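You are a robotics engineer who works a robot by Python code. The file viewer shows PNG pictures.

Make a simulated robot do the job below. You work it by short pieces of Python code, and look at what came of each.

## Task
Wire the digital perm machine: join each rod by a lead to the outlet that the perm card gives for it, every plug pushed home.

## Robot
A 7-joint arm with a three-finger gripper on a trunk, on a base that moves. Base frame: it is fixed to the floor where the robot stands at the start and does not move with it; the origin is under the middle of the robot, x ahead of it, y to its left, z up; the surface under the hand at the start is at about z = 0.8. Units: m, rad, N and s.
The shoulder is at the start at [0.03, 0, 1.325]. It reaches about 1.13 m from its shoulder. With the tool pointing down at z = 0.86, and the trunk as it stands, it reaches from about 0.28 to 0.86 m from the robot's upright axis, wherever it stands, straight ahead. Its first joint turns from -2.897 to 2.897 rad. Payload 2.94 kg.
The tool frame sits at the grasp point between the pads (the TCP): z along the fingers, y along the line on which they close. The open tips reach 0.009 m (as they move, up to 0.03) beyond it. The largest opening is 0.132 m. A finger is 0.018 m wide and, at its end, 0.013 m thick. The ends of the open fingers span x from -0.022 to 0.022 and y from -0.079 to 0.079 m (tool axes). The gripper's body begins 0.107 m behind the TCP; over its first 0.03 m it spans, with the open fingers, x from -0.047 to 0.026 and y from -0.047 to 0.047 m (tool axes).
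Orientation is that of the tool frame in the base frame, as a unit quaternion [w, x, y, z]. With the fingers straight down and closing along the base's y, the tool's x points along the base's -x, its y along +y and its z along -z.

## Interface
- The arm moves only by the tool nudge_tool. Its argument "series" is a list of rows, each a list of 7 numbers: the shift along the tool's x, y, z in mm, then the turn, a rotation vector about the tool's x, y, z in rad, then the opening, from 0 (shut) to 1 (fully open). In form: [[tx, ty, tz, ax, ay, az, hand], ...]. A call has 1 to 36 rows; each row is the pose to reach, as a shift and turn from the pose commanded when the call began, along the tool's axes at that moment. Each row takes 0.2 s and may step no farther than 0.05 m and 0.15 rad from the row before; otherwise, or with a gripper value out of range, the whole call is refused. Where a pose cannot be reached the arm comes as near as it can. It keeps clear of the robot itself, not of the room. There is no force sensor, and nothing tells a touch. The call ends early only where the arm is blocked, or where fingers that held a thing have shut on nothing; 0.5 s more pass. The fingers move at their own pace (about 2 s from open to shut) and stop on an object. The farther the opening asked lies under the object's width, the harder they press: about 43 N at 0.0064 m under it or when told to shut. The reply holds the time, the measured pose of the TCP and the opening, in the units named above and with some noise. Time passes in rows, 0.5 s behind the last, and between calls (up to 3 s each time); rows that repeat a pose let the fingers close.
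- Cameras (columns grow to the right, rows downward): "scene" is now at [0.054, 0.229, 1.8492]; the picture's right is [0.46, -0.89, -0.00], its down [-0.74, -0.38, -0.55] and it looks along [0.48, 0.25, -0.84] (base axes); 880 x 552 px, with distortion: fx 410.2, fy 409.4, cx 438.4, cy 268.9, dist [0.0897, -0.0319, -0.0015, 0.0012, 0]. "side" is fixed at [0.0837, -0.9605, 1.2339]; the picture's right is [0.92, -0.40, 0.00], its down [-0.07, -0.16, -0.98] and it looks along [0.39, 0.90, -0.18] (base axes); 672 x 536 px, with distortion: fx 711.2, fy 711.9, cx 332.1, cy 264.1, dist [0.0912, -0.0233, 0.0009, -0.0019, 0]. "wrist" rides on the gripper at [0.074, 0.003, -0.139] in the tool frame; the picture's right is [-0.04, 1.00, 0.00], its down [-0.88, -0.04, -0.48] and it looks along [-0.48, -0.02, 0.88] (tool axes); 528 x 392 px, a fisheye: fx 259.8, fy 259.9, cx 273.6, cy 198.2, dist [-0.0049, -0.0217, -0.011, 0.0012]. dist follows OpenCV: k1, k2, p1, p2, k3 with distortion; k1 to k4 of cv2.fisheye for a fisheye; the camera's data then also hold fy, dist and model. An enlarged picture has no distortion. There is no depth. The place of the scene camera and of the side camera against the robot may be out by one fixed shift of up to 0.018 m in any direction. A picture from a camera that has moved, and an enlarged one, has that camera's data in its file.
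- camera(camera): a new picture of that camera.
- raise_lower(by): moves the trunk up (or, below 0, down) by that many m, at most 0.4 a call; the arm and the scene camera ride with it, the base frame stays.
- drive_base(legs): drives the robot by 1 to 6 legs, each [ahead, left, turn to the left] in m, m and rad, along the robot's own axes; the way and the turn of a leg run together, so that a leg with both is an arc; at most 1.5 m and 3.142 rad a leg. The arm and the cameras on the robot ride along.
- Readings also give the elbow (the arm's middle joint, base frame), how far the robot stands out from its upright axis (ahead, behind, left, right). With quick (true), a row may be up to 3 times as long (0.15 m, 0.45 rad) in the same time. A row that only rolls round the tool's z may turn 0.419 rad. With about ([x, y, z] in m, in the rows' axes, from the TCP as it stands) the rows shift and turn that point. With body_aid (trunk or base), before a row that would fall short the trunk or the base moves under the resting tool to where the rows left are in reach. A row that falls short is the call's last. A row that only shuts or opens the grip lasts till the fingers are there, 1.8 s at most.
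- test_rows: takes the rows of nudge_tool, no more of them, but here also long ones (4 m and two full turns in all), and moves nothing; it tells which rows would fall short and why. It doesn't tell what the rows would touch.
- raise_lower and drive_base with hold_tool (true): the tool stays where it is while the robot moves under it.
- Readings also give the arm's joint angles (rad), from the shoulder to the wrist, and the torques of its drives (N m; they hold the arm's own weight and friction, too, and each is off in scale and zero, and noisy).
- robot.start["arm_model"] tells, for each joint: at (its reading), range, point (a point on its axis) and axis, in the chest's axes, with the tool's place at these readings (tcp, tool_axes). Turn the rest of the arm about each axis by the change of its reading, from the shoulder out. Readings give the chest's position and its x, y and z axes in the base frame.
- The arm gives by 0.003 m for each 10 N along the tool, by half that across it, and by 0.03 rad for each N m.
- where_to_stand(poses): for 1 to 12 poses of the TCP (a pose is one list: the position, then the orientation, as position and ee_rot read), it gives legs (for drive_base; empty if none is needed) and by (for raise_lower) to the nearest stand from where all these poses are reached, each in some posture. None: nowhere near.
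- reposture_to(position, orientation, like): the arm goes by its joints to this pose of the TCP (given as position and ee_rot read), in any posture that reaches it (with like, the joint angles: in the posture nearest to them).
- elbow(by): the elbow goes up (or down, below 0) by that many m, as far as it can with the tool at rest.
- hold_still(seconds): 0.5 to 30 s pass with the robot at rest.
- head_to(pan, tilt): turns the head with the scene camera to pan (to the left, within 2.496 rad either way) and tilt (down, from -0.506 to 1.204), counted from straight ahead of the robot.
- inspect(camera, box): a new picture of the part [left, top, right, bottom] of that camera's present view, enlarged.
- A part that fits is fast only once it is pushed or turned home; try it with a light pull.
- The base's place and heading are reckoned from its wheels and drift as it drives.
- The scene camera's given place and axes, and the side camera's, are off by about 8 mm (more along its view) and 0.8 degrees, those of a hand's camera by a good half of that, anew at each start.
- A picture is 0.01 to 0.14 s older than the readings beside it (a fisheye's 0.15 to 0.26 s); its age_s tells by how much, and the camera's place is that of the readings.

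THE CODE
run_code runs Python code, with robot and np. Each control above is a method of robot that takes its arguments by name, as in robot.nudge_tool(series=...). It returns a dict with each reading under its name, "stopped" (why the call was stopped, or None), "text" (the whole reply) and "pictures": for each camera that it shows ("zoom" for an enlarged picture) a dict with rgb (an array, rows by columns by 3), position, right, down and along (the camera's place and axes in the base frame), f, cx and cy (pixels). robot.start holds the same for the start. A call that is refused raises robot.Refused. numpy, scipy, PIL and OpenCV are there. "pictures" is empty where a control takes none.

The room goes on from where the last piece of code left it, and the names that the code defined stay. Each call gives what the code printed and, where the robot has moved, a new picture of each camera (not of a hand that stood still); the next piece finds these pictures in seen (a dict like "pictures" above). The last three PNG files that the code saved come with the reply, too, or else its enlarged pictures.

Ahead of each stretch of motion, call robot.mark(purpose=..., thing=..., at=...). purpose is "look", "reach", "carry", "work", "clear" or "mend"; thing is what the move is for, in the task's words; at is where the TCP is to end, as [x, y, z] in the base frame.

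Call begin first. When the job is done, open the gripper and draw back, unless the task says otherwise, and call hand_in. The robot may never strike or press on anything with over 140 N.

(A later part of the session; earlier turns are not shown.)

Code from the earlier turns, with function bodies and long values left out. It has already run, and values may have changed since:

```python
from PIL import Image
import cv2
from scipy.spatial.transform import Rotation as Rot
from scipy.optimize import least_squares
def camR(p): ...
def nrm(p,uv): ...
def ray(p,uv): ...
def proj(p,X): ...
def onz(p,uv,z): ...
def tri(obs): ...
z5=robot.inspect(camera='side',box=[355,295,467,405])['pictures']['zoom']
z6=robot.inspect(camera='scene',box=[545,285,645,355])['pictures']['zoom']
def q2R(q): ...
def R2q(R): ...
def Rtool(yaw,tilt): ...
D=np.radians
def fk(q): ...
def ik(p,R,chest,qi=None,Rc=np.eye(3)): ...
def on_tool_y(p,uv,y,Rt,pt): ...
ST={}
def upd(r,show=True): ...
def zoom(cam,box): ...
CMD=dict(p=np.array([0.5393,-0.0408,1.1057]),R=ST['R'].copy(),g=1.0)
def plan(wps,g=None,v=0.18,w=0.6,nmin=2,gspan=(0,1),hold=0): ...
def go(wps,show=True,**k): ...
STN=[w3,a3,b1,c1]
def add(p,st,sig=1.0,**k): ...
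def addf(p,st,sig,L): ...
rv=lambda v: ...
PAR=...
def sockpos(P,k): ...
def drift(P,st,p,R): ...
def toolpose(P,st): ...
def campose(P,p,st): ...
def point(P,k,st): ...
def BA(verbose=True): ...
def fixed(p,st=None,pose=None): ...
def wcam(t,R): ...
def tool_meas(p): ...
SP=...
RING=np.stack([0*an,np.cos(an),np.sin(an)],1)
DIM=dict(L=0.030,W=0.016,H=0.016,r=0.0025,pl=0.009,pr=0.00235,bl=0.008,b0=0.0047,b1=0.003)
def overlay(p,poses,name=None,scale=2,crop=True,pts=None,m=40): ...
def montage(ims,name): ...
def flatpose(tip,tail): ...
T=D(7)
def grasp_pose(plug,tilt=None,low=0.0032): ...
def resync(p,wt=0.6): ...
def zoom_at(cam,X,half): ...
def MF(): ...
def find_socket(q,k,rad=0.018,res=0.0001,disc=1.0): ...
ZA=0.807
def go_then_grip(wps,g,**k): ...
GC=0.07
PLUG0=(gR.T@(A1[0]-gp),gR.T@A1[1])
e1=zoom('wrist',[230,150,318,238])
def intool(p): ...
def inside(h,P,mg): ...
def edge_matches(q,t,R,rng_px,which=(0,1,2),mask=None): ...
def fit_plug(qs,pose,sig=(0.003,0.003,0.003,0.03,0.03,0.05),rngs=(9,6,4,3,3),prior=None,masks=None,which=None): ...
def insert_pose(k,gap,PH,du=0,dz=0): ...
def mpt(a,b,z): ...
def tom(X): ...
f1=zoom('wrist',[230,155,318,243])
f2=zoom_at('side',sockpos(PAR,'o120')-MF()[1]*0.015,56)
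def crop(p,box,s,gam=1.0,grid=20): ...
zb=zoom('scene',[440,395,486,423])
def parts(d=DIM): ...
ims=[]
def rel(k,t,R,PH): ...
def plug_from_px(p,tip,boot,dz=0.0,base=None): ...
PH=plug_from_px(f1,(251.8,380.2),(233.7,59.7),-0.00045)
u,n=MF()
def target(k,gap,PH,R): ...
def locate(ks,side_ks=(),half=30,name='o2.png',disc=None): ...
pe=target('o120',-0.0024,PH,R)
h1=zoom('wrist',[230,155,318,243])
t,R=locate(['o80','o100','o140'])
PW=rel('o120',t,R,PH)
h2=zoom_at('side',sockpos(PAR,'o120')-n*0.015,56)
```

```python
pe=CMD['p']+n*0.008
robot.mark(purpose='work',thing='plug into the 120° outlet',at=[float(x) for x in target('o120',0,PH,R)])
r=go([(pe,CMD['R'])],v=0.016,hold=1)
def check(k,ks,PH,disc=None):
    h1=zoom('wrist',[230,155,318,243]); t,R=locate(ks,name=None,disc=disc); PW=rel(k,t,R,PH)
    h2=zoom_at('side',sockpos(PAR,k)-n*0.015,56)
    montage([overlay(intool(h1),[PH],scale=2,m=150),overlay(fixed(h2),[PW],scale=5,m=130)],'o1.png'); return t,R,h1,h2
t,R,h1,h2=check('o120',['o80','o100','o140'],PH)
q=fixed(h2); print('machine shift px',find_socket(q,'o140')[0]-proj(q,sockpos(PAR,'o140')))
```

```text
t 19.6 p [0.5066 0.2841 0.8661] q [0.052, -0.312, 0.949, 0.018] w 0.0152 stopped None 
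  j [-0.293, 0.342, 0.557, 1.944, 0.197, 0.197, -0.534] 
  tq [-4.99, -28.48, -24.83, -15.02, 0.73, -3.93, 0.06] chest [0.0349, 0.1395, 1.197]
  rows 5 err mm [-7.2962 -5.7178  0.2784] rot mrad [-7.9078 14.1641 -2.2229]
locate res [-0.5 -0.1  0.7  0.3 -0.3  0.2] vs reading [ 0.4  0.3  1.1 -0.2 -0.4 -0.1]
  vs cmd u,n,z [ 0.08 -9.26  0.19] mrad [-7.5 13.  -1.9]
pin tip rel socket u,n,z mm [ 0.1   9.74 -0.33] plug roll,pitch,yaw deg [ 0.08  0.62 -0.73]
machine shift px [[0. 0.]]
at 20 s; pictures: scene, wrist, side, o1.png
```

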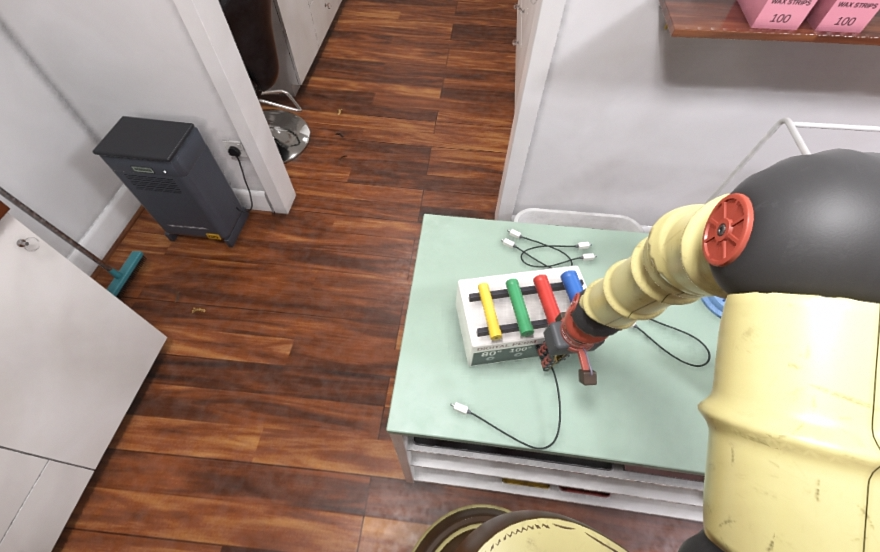

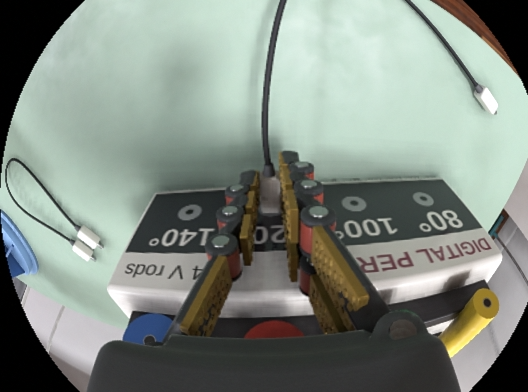

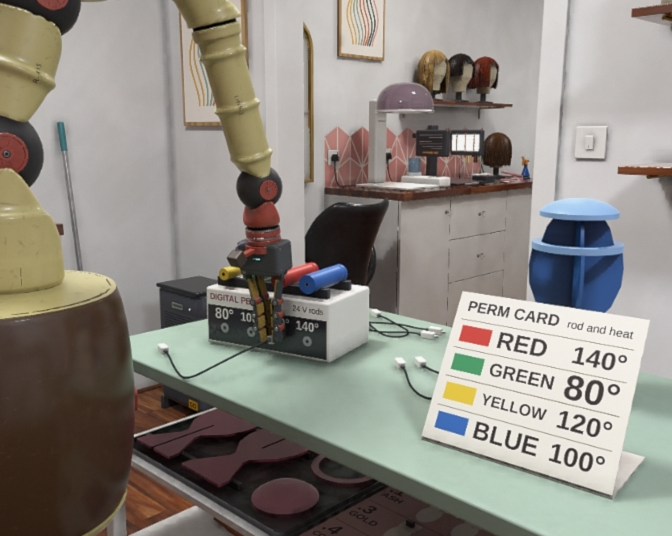

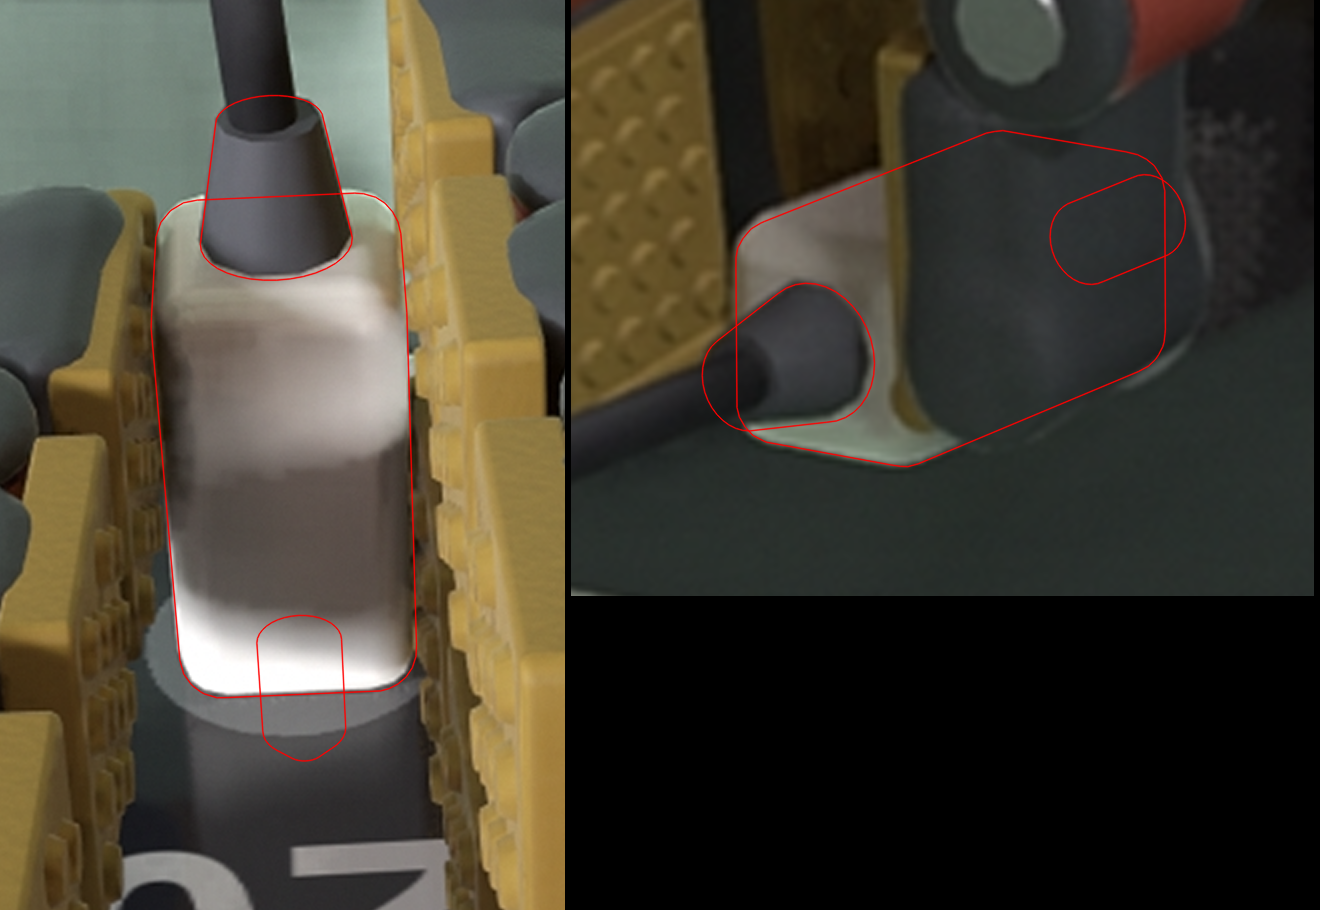

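```python
pe=CMD['p']-n*0.0118
robot.mark(purpose='work',thing='plug in the 120° outlet (light pull)',at=[float(x) for x in t])
r=go([(pe,CMD['R'])],v=0.025)
t,R,h1,h2=check('o120',['o80','o100','o140'],PH)
```

```text
t 20.7 p [0.5064 0.2838 0.8657] q [0.059, -0.314, 0.947, 0.02] w 0.0152 stopped None 
  j [-0.284, 0.312, 0.585, 1.95, 0.258, 0.176, -0.607] 
  tq [1.4, -25.99, -17.07, -4.03, -0.2, 0.54, 0.22] chest [0.0383, 0.1434, 1.1978]
  rows 4 err mm [ 1.9546  1.0477 -0.1216] rot mrad [0.0975 1.8367 2.7845]
locate res [-0.3  0.2  0.3 -0.1  0.1 -0.1] vs reading [-0.1  0.3 -0.2  0.1  0.1 -0.4]
  vs cmd u,n,z [ 0.29  2.14 -0.14] mrad [1.  1.4 2.5]
pin tip rel socket u,n,z mm [ 0.16  9.73 -0.16] plug roll,pitch,yaw deg [ 0.07 -0.2  -0.48]
at 21 s; pictures: scene, wrist, side, o1.png
```

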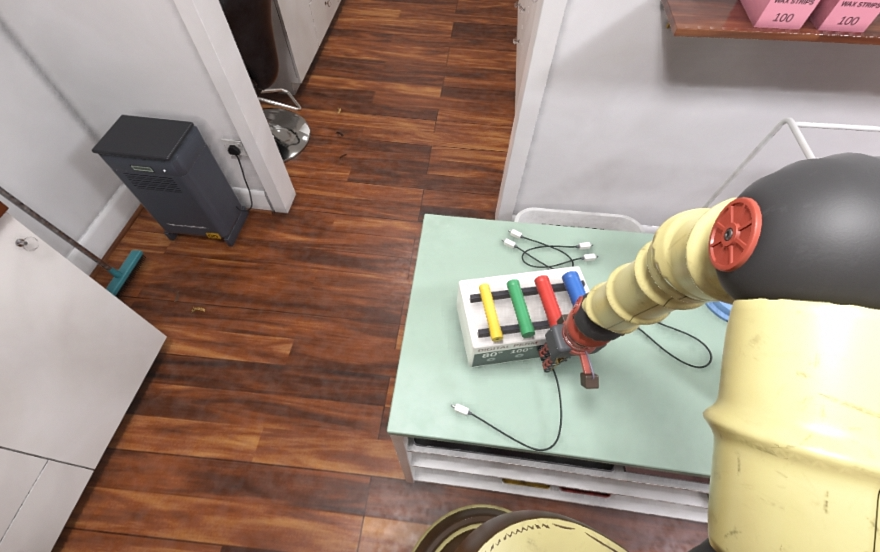

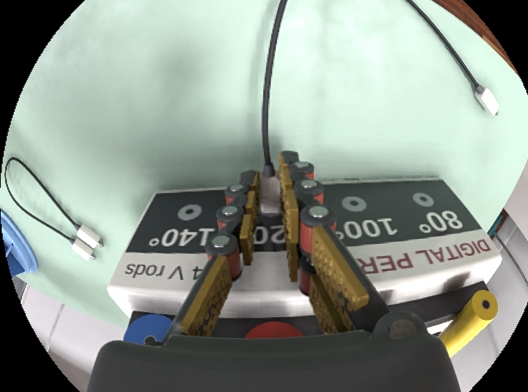

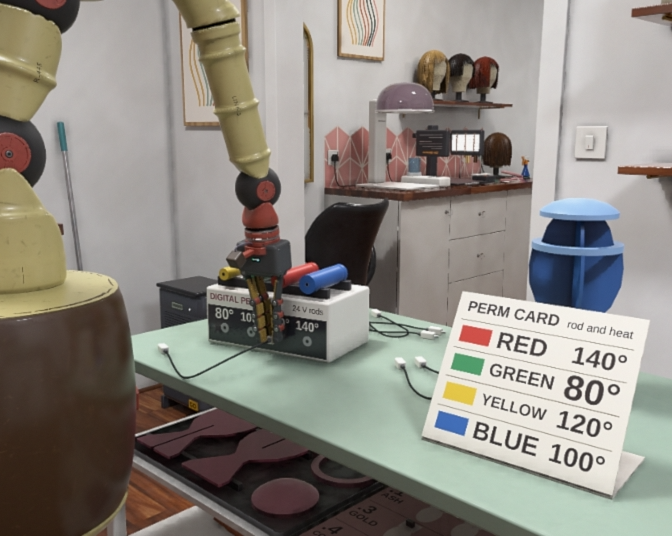

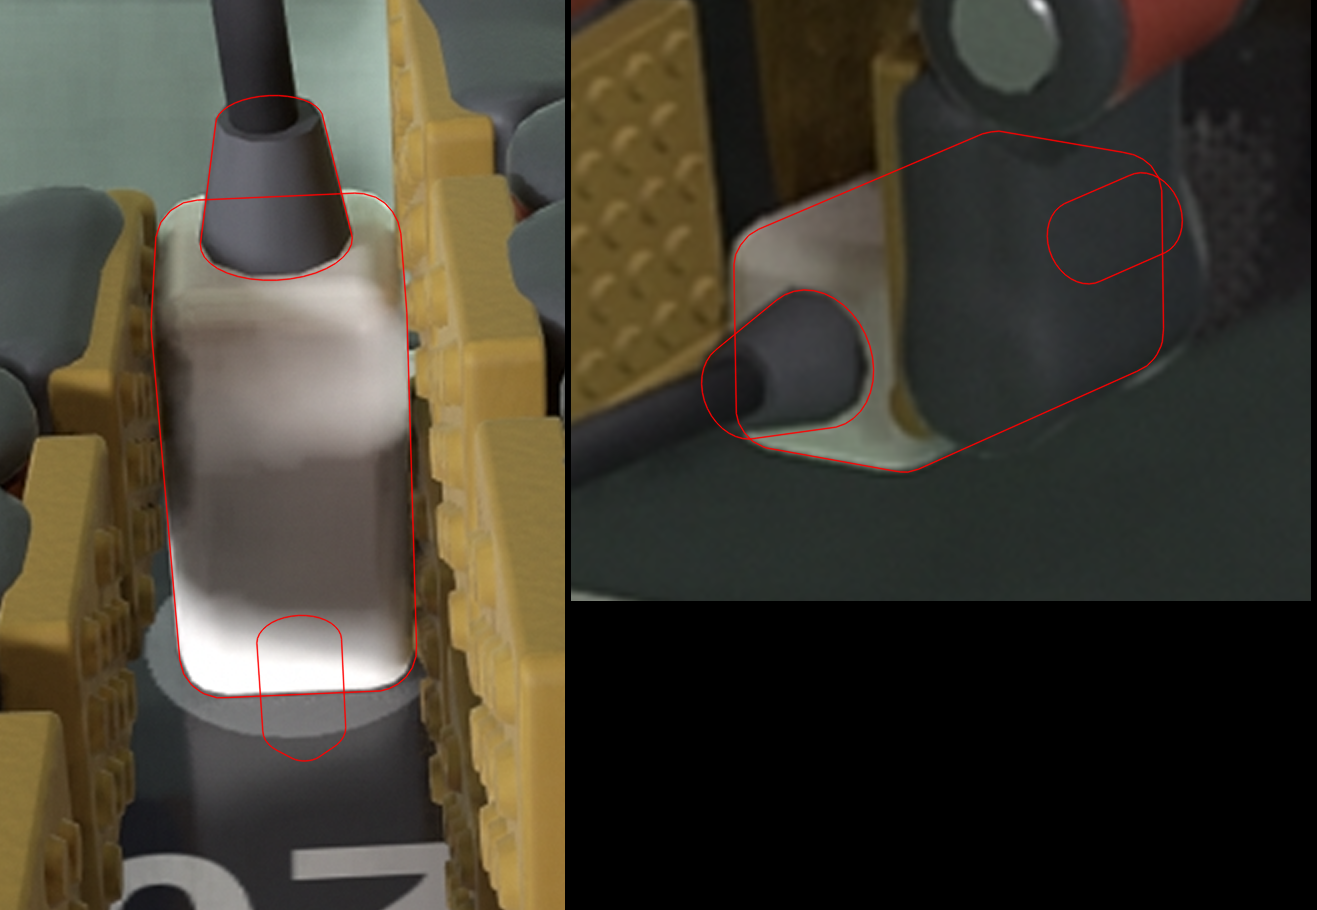

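```python
GO=0.22
def release_go(wps,at=None,thing='',**k):
    g0=CMD['g']; CMD['g']=GO; rows,p,R,g=plan(wps,**k); rows=[[0,0,0,0,0,0,GO]]+rows
    r=upd(robot.nudge_tool(series=rows))
    if r['stopped']: print('STOPPED',r['text']); CMD.update(p=ST['p'].copy(),R=ST['R'].copy(),g=g)
    else: CMD.update(p=p,R=R,g=g)
    print('  rows',len(rows),'err mm',(ST['p']-p)*1000); return r
q=fixed(z6,0); B2=flatpose(onz(q,(141,170),ZA),onz(q,(254,245),ZA)); print(B2[0],tom(B2[0]))
gp,gR=grasp_pose(B2)
robot.mark(purpose='clear',thing='plug in the 120° outlet',at=[float(x) for x in CMD['p']])
r=upd(robot.nudge_tool(series=[[0,0,0,0,0,0,GO]])); CMD['g']=GO
assert ST['w']>0.025
robot.mark(purpose='reach',thing='first plug of the right-hand lead',at=[float(x) for x in gp])
r=go([(mpt(0.131,-0.04,0.90),CMD['R']),(mpt(0.27,-0.05,0.915),Rtool(D(52),T)),(gp+[-0.004,0,0.055],gR),(gp+[0,0,0.024],gR)],v=0.16)
d1=zoom('wrist',[222,130,332,230]); resync(d1,0)
h2=zoom_at('side',sockpos(PAR,'o120')-n*0.015,56)
def seated(k): return sockpos(PAR,k)+MF()[1]*0.0005,rv([0,0,PAR['M'][3]])
montage([overlay(fixed(d1),[B2],scale=2,crop=False)],'o1.png'); montage([crop(h2,[250,190,430,340],4),overlay(fixed(h2),[seated('o120')],scale=4,m=120)],'o2.png')
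```

```text
[0.7142 0.1621 0.807 ] [0.3518 0.0678 0.807 ]
t 21.7 p [0.5044 0.2819 0.8667] q [0.059, -0.314, 0.947, 0.02] w 0.029 stopped None 
  j [-0.284, 0.311, 0.586, 1.953, 0.257, 0.175, -0.607] 
  tq [-0.55, -26.21, -18.81, -5.39, 0.02, -0.1, 0.14] chest [0.0367, 0.1422, 1.1971]
t 24.5 p [0.7075 0.1346 0.8572] q [0.046, -0.626, 0.777, 0.04] w 0.029 stopped None 
  j [0.059, 0.66, 0.463, 1.384, 0.209, 0.627, -1.585] 
  tq [-0.14, -37.62, -23.11, -9.17, 0.3, 0.07, 0.12] chest [0.0406, 0.1403, 1.1964]
  rows 12 err mm [-0.9887 -1.3474 -0.3764] rot mrad [0.7597 4.5131 2.8041]
meas-cmd mm [-0.6529 -0.7842 -0.7568] mrad [1.2252 4.5901 3.2949]
at 25 s; pictures: scene, wrist, side, o1.png, o2.png
```

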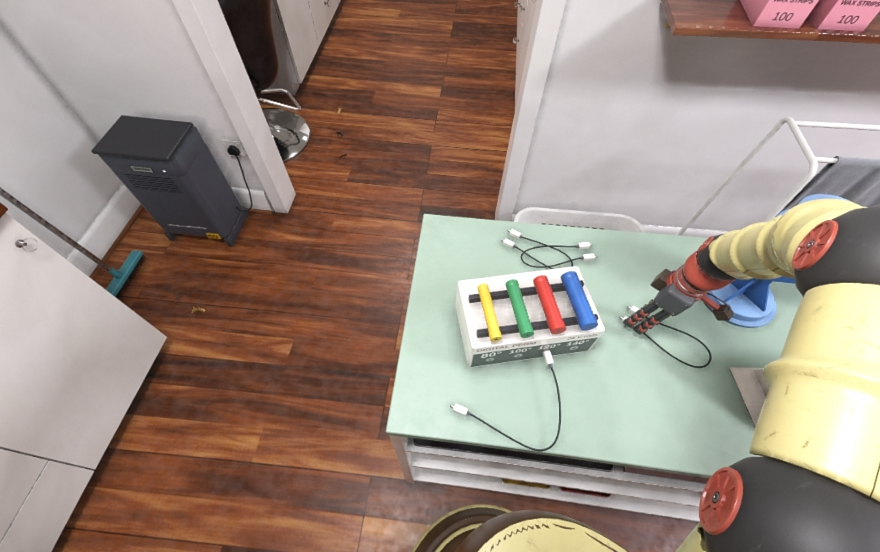

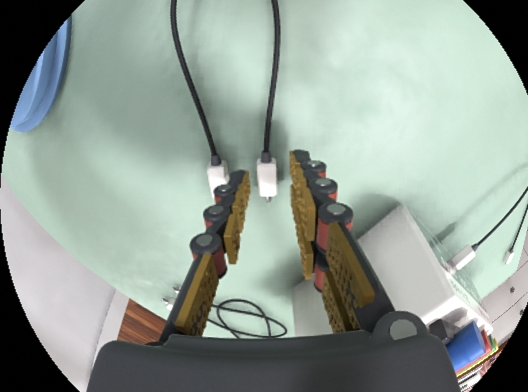

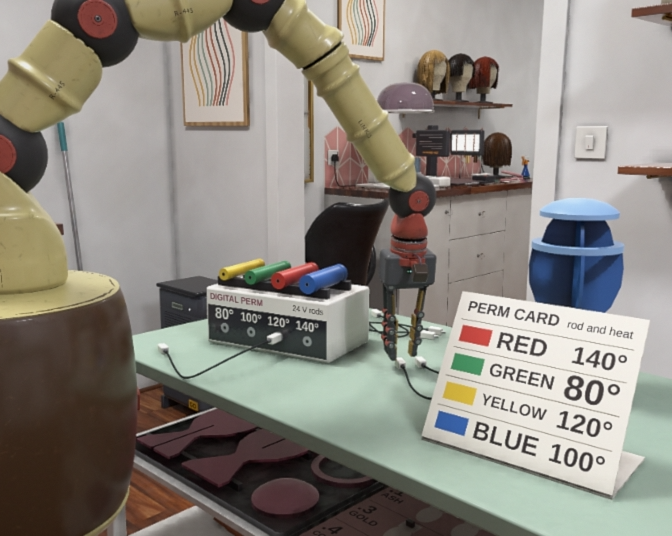

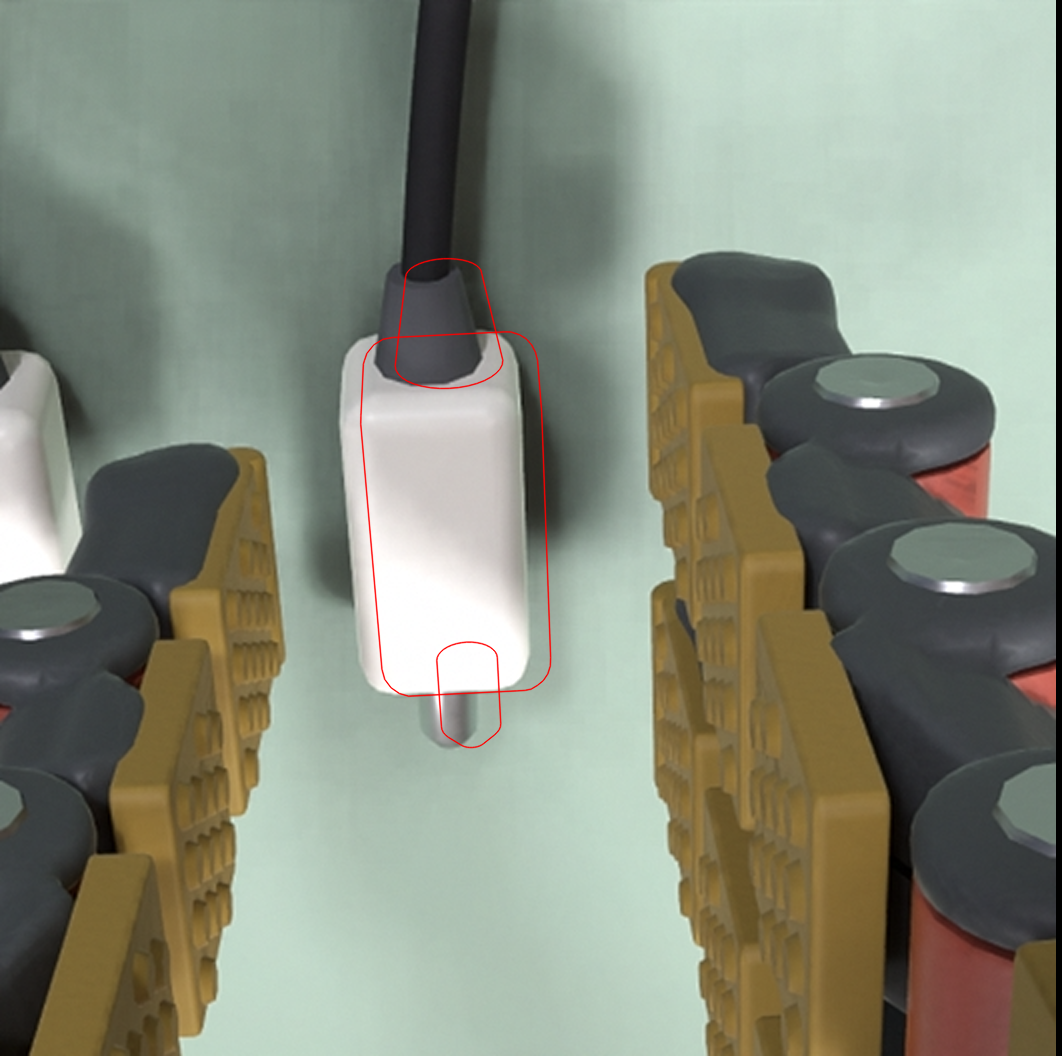

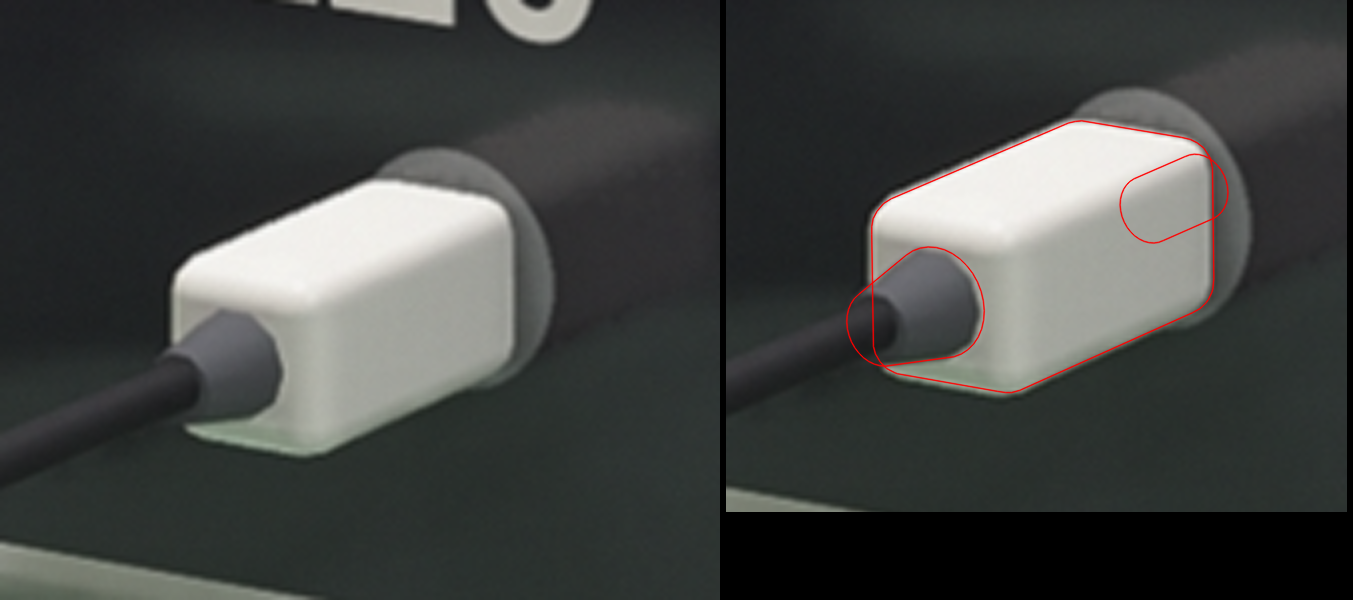

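```python
def lying_px(q,tip,boot,z=None):
    z=ZA if z is None else z
    return flatpose(onz(q,tip,z+0.00135)-[0,0,0.00135],onz(q,boot,z))
resync(d1,0.6); q=fixed(d1,pose=wcam(CMD['p'],CMD['R']))
B2=lying_px(q,(224.3,373.7),(211.8,134.8)); print(B2[0],np.linalg.norm(onz(q,(224.3,373.7),ZA+.00135)-onz(q,(211.8,134.8),ZA)))
fit_plug([q],B2,sig=(0.003,0.003,0.001,0.005,0.005,0.05),which=[(0,2)])
AHEAD=0.0232
gp,gR=grasp_pose(B2); PLUG0=(gR.T@(B2[0]-gp),gR.T@B2[1])
robot.mark(purpose='reach',thing='first plug of the right-hand lead',at=[float(x) for x in gp])
r=go_then_grip([(gp,gR)],GC,v=0.05)
e1=zoom('wrist',[230,155,318,243]); e2=zoom_at('side',B2[0],56)
montage([overlay(intool(e1),[PLUG0],scale=2,crop=False)[:900,:800],overlay(fixed(e2),[B2],scale=4,m=150)],'o1.png')
```

```text
meas-cmd mm [-0.6529 -0.7842 -0.7568] mrad [1.2252 4.5901 3.2949]
[0.7166 0.1619 0.807 ] 0.047557813412359644
fit d(mm,deg) [-0.3   0.01  0.36] [-0.02 -0.07  0.2 ] med res px 0.25
t 27.2 p [0.7116 0.1352 0.8323] q [0.046, -0.619, 0.783, 0.036] w 0.0151 stopped None 
  j [0.056, 0.712, 0.442, 1.388, 0.211, 0.585, -1.571] 
  tq [-0.24, -38.32, -23.24, -9.06, 0.27, 0.07, 0.08] chest [0.0404, 0.1404, 1.1963]
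  err mm [ 1.1621 -0.5135 -1.2764]
at 27 s; pictures: scene, wrist, side, o1.png
```

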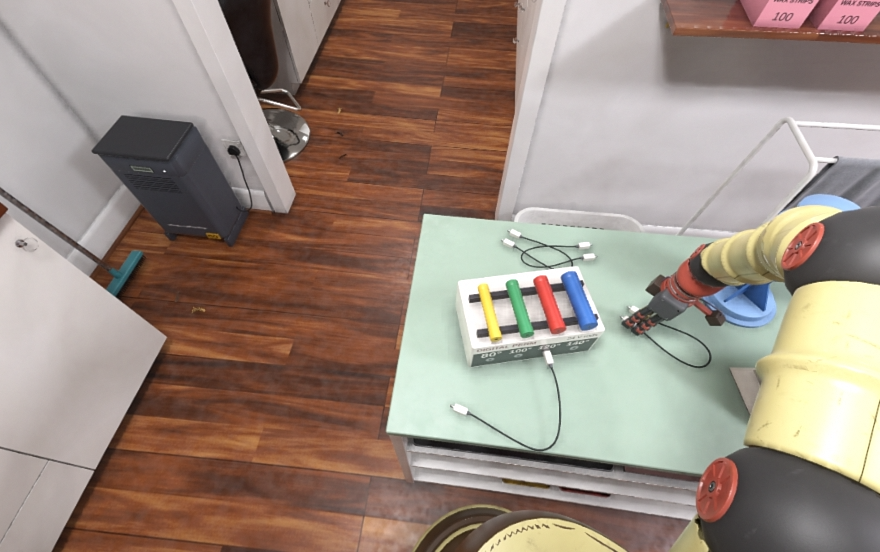

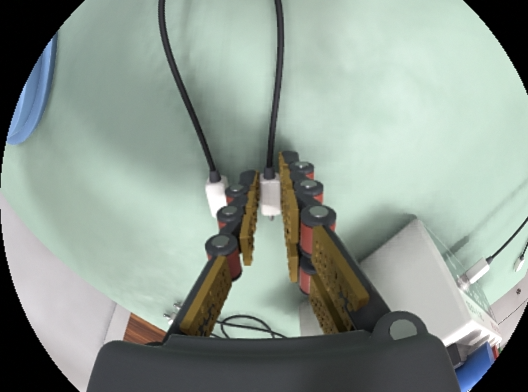

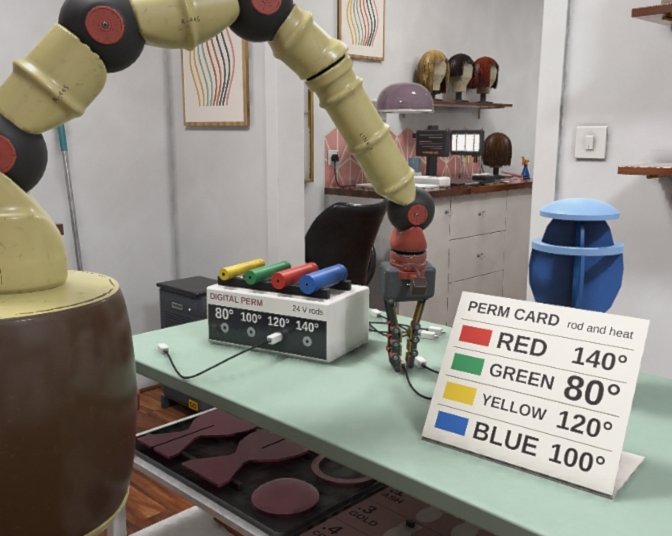

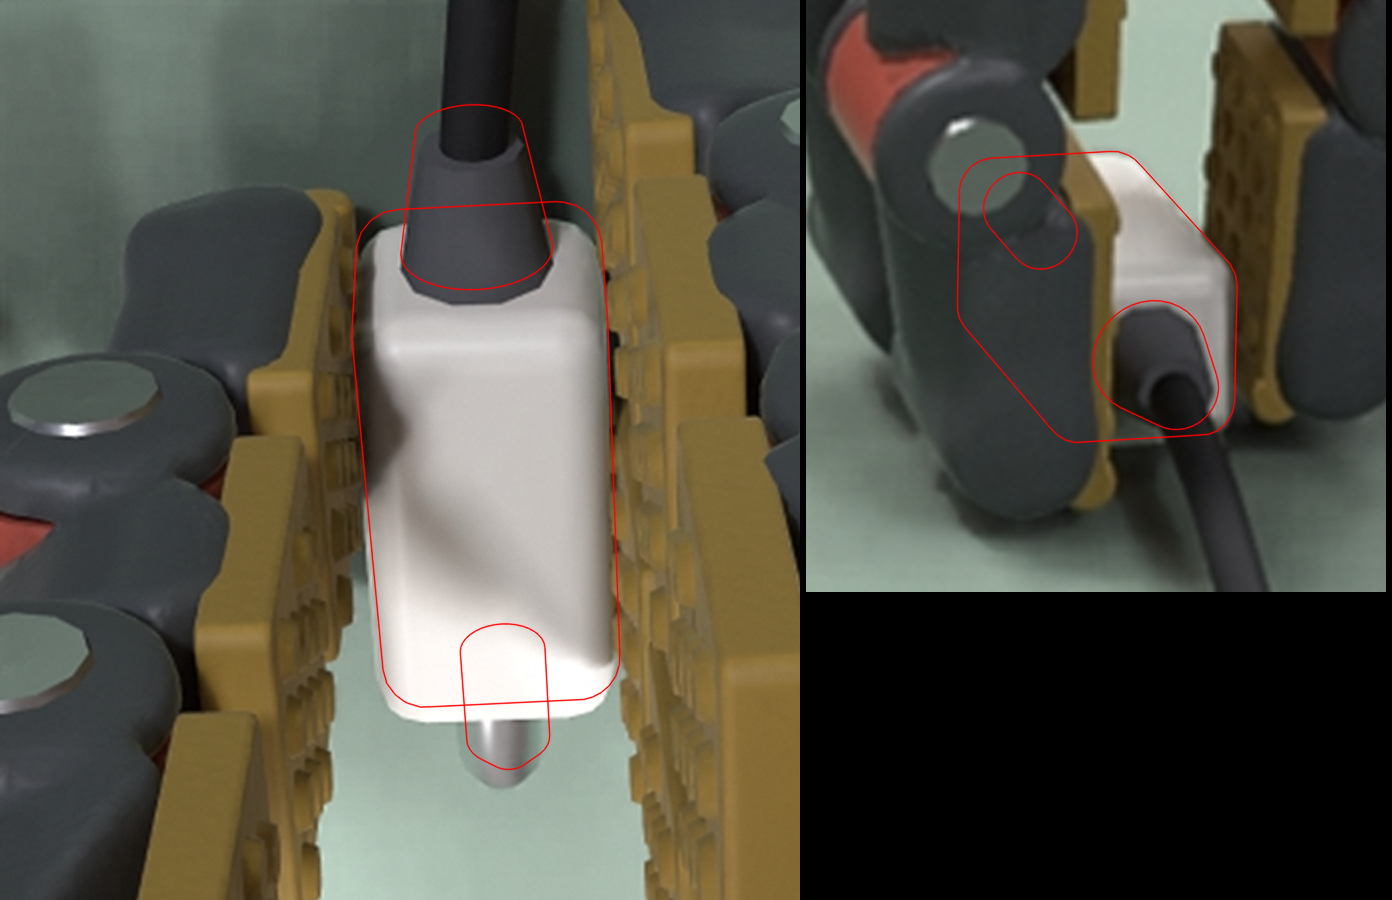

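```python
PF=fit_plug([intool(e1)],PLUG0,sig=(0.002,0.002,0.001,0.01,0.01,0.03),which=[(0,2)],rngs=(12,8,5,3,3))
PH=plug_from_px(e1,(250.8,394),(235.5,73),0.0008)
ip,iR=insert_pose('o140',0.016,PH)
robot.mark(purpose='carry',thing='plug to the 140° outlet',at=[float(x) for x in ip])
r=go([(mpt(0.352,0.025,0.868),Rtool(D(72),T)),(mpt(0.275,-0.055,0.872),Rtool(D(50),T)),(ip,iR)],v=0.13)
t,R,h1,h2=check('o140',['o80','o100','o140','G'],PH)
```

```text
fit d(mm,deg) [ 1.12 -0.33  0.13] [-0.08 -0.55 -1.09] med res px 0.4
held [ 0.7808 -0.4026] -0.7978225698069508 [-0.0435 -1.1797  0.0335  0.8857]
t 30.1 p [0.5322 0.2212 0.8629] q [0.056, -0.321, 0.945, 0.02] w 0.0151 stopped None 
  j [-0.138, 0.339, 0.579, 1.911, 0.297, 0.211, -0.806] 
  tq [-0.69, -28.04, -19.06, -5.88, 0.18, -0.13, 0.08] chest [0.0369, 0.1413, 1.1983]
  rows 11 err mm [ 1.0986  0.2414 -1.8125] rot mrad [-0.4634  3.6359 -0.8726]
locate res [ 0.8 -0.4  0.1 -0.3 -0.   0.2 -0.7  0.7] vs reading [-0.9  0.2  1.1  0.6  0.7  1.6]
  vs cmd u,n,z [-0.74  0.66 -0.96] mrad [1.2 2.7 1.1]
pin tip rel socket u,n,z mm [-0.85 -6.38 -1.01] plug roll,pitch,yaw deg [0.15 0.08 0.06]
at 30 s; pictures: scene, wrist, side, o1.png
```

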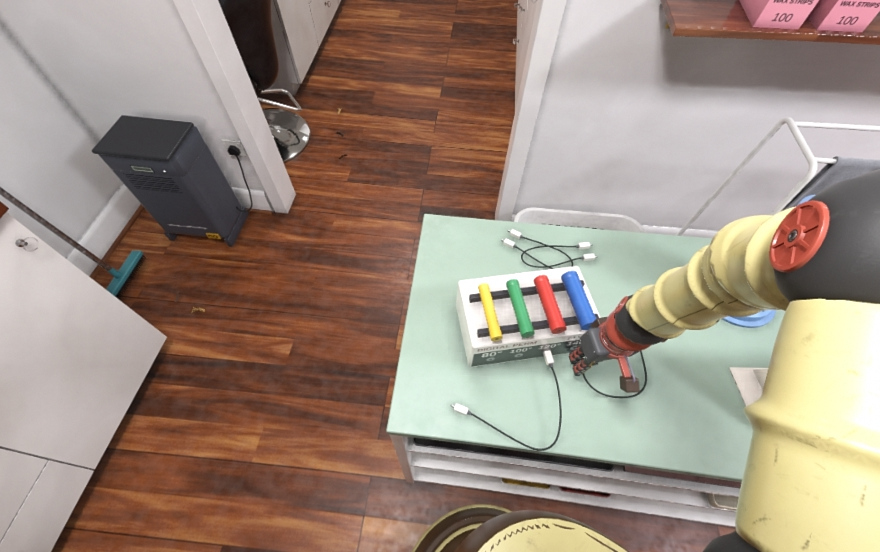

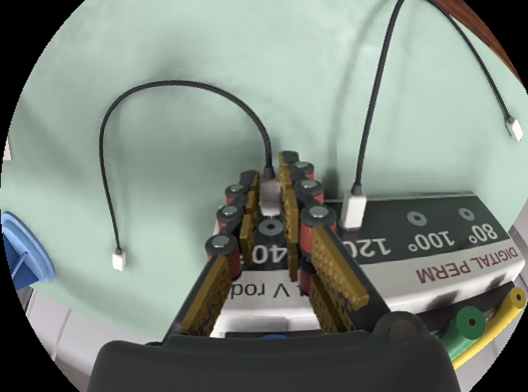

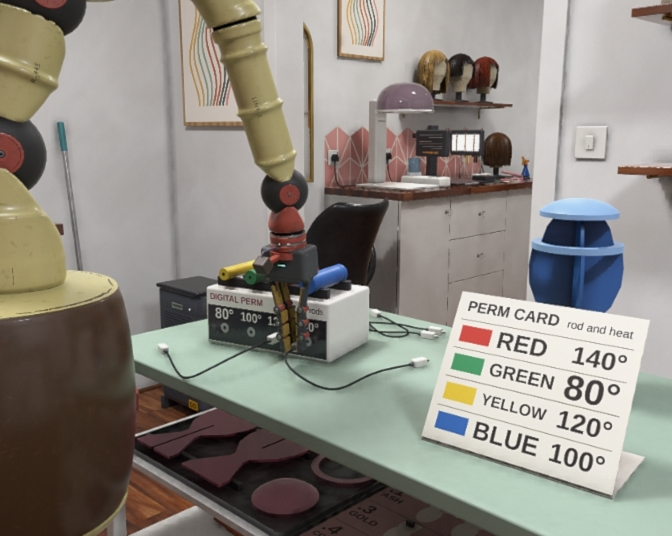

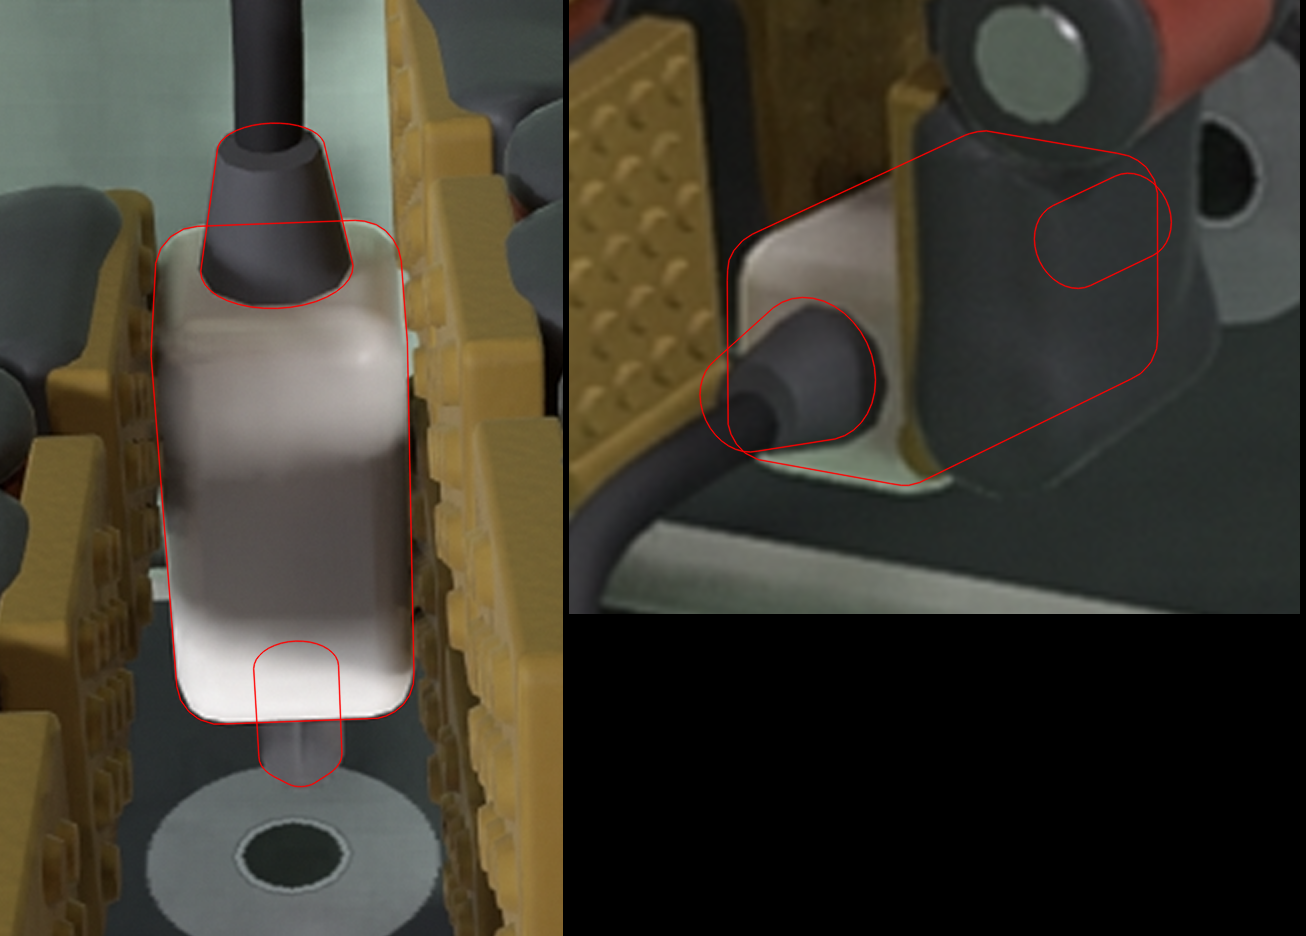

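```python
def side_adjust(PH,t,R,h2,dpx):
    q=fixed(h2); c=wcam(np.zeros(3),np.eye(3))[0]; X=PH[0]+PH[1]@[-0.03,0,0]; d=PH[0]+PH[1]@[-0.005,0,0]-c; d/=np.linalg.norm(d)
    J=(proj(q,t+R@(X+d*0.001))-proj(q,t+R@X))[0]; a=J@np.array(dpx)/(J@J); print('along ray mm',a,'left px',np.array(dpx)-a*J); return PH[0]+d*a*0.001,PH[1]
NAME=dict(o80='80° outlet',o100='100° outlet',o120='120° outlet',o140='140° outlet',Y='yellow rod',G='green rod',R='red rod',B='blue rod')
def push(k,t,R,PH,over=0.0105,Rnew=None):
    CMD.update(p=t,R=R); R=R if Rnew is None else Rnew
    robot.mark(purpose='work',thing='plug into the '+NAME[k],at=[float(x) for x in target(k,0,PH,R)])
    return go([(target(k,0.0115,PH,R),R),(target(k,-over,PH,R),R)],v=0.017,hold=1)
PH=side_adjust(PH,t,R,h2,(11/5,7/5)); rel('o140',t,R,PH)
r=push('o140',t,R,PH)
t,R,h1,h2=check('o140',['o80','o100','G'],PH)
```

```text
along ray mm 1.0006906540193266 left px [ 1.0849 -0.6038]
pin tip rel socket u,n,z mm [-0.84 -5.78 -1.81] plug roll,pitch,yaw deg [0.15 0.08 0.06]
t 32.2 p [0.5446 0.2318 0.864 ] q [0.05, -0.321, 0.946, 0.019] w 0.0151 stopped None 
  j [-0.157, 0.38, 0.539, 1.88, 0.222, 0.255, -0.71] 
  tq [-4.73, -31.48, -26.56, -15.7, 1.05, -3.87, -0.01] chest [0.0343, 0.14, 1.1978]
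  rows 10 err mm [-7.3277 -4.6124 -1.5624] rot mrad [-7.4979 11.7637 -2.4313]
locate res [-0.   0.1 -0.5  0.2  1.1  0.1] vs reading [ 0.5 -0.1  0.4  0.1 -0.5 -0.4]
  vs cmd u,n,z [-0.1  -9.16 -0.54] mrad [-6.8 11.4 -2.5]
pin tip rel socket u,n,z mm [-0.05  9.98 -1.03] plug roll,pitch,yaw deg [ 0.23  0.84 -0.08]
at 32 s; pictures: scene, wrist, side, o1.png
```

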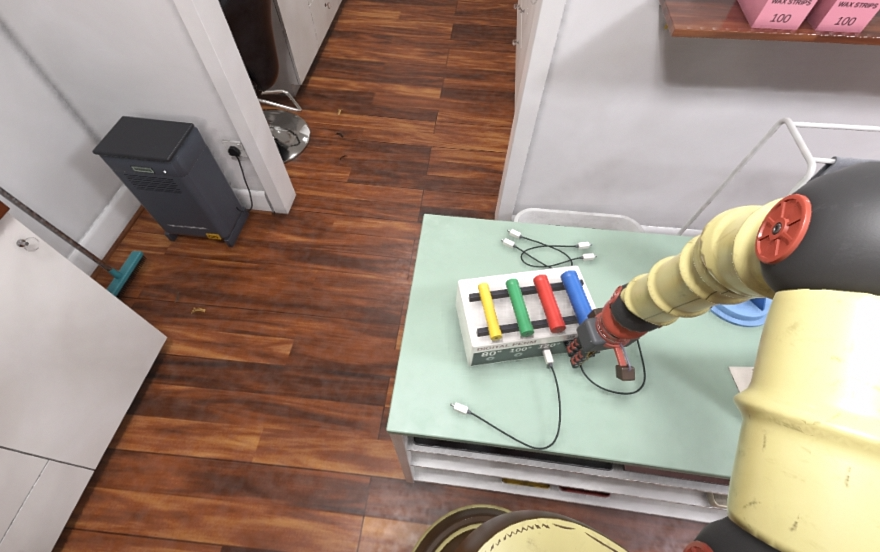

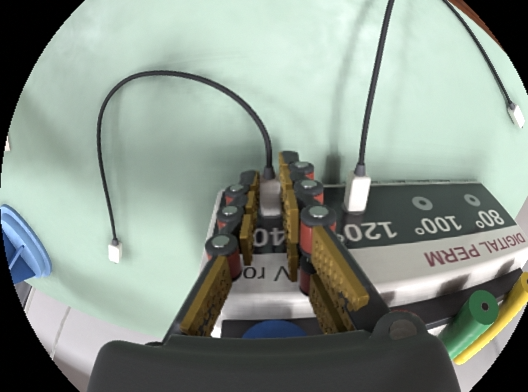

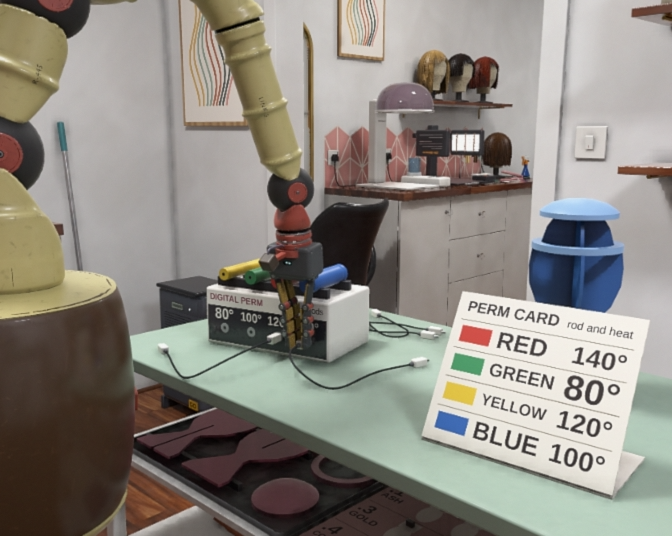

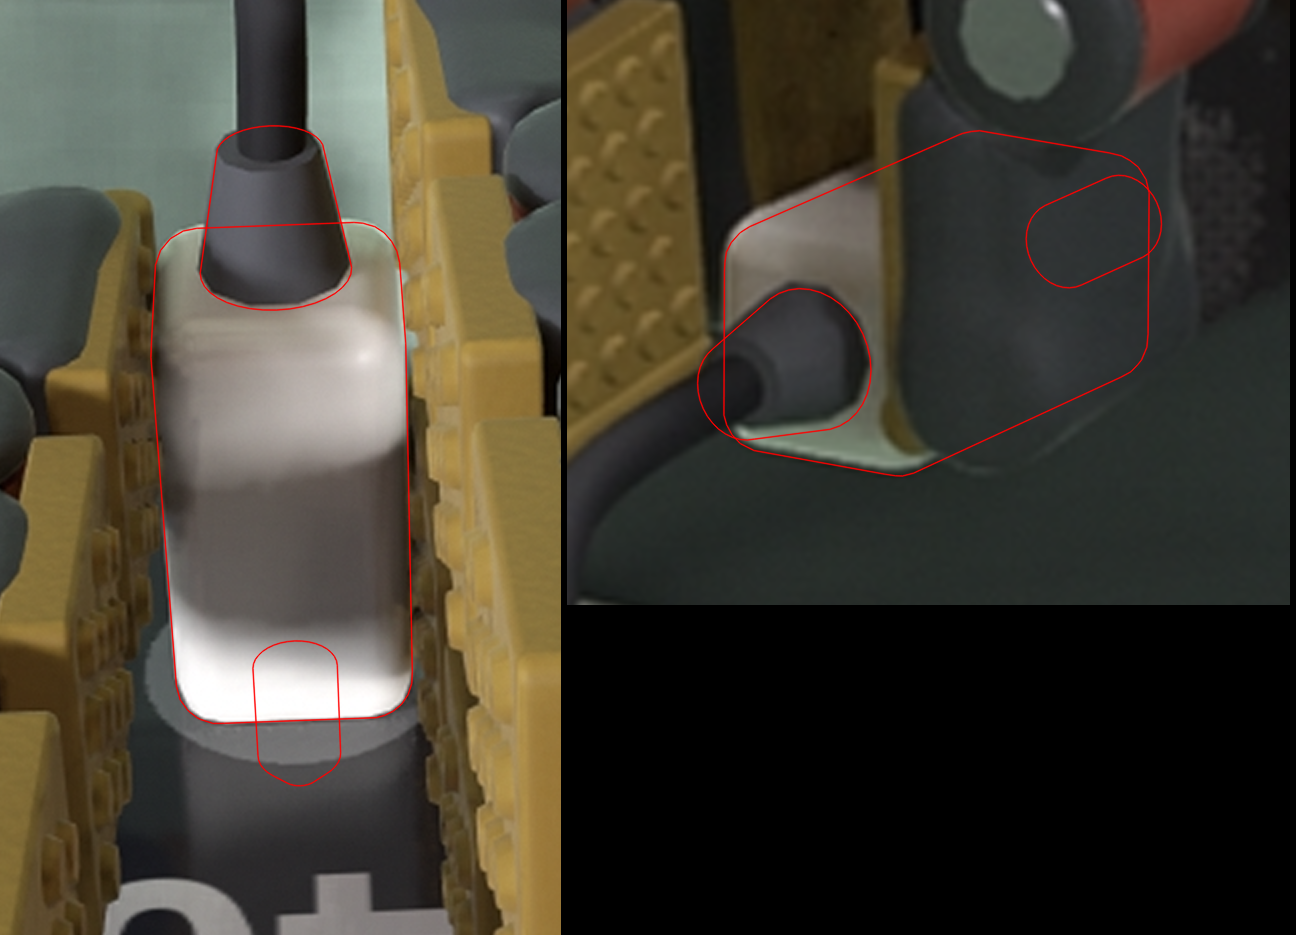

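```python
def pull(k,t,amt=0.0025):
    d=(CMD['p']-t)@n+amt
    robot.mark(purpose='work',thing='plug in the '+NAME[k]+' (light pull)',at=[float(x) for x in t])
    return go([(CMD['p']-n*d,CMD['R'])],v=0.025)
r=pull('o140',t)
t,R,h1,h2=check('o140',['o80','o100','G'],PH)
k1=zoom('wrist',[85,222,145,282]); k2=zoom('side',[385,335,455,391])
montage([k1['rgb'],k2['rgb']],'o2.png')
```

```text
t 33.2 p [0.5444 0.2315 0.8636] q [0.057, -0.324, 0.944, 0.02] w 0.0151 stopped None 
  j [-0.148, 0.358, 0.56, 1.888, 0.271, 0.234, -0.77] 
  tq [2.41, -29.29, -19.27, -5.12, -0.11, 0.19, 0.17] chest [0.0384, 0.142, 1.1953]
  rows 4 err mm [ 1.8113  2.0695 -1.9624] rot mrad [-1.3618 -1.1667  4.3485]
locate res [ 0.3  0.5 -0.6 -0.4  0.3  1.1] vs reading [ 0.4 -0.2  0.9  0.6  0.4 -0.4]
  vs cmd u,n,z [-0.18  2.7  -0.98] mrad [-0.5 -0.1  3.2]
pin tip rel socket u,n,z mm [-0.28 10.54 -0.99] plug roll,pitch,yaw deg [0.12 0.09 0.25]
at 33 s; pictures: scene, wrist, side, o1.png, o2.png
```

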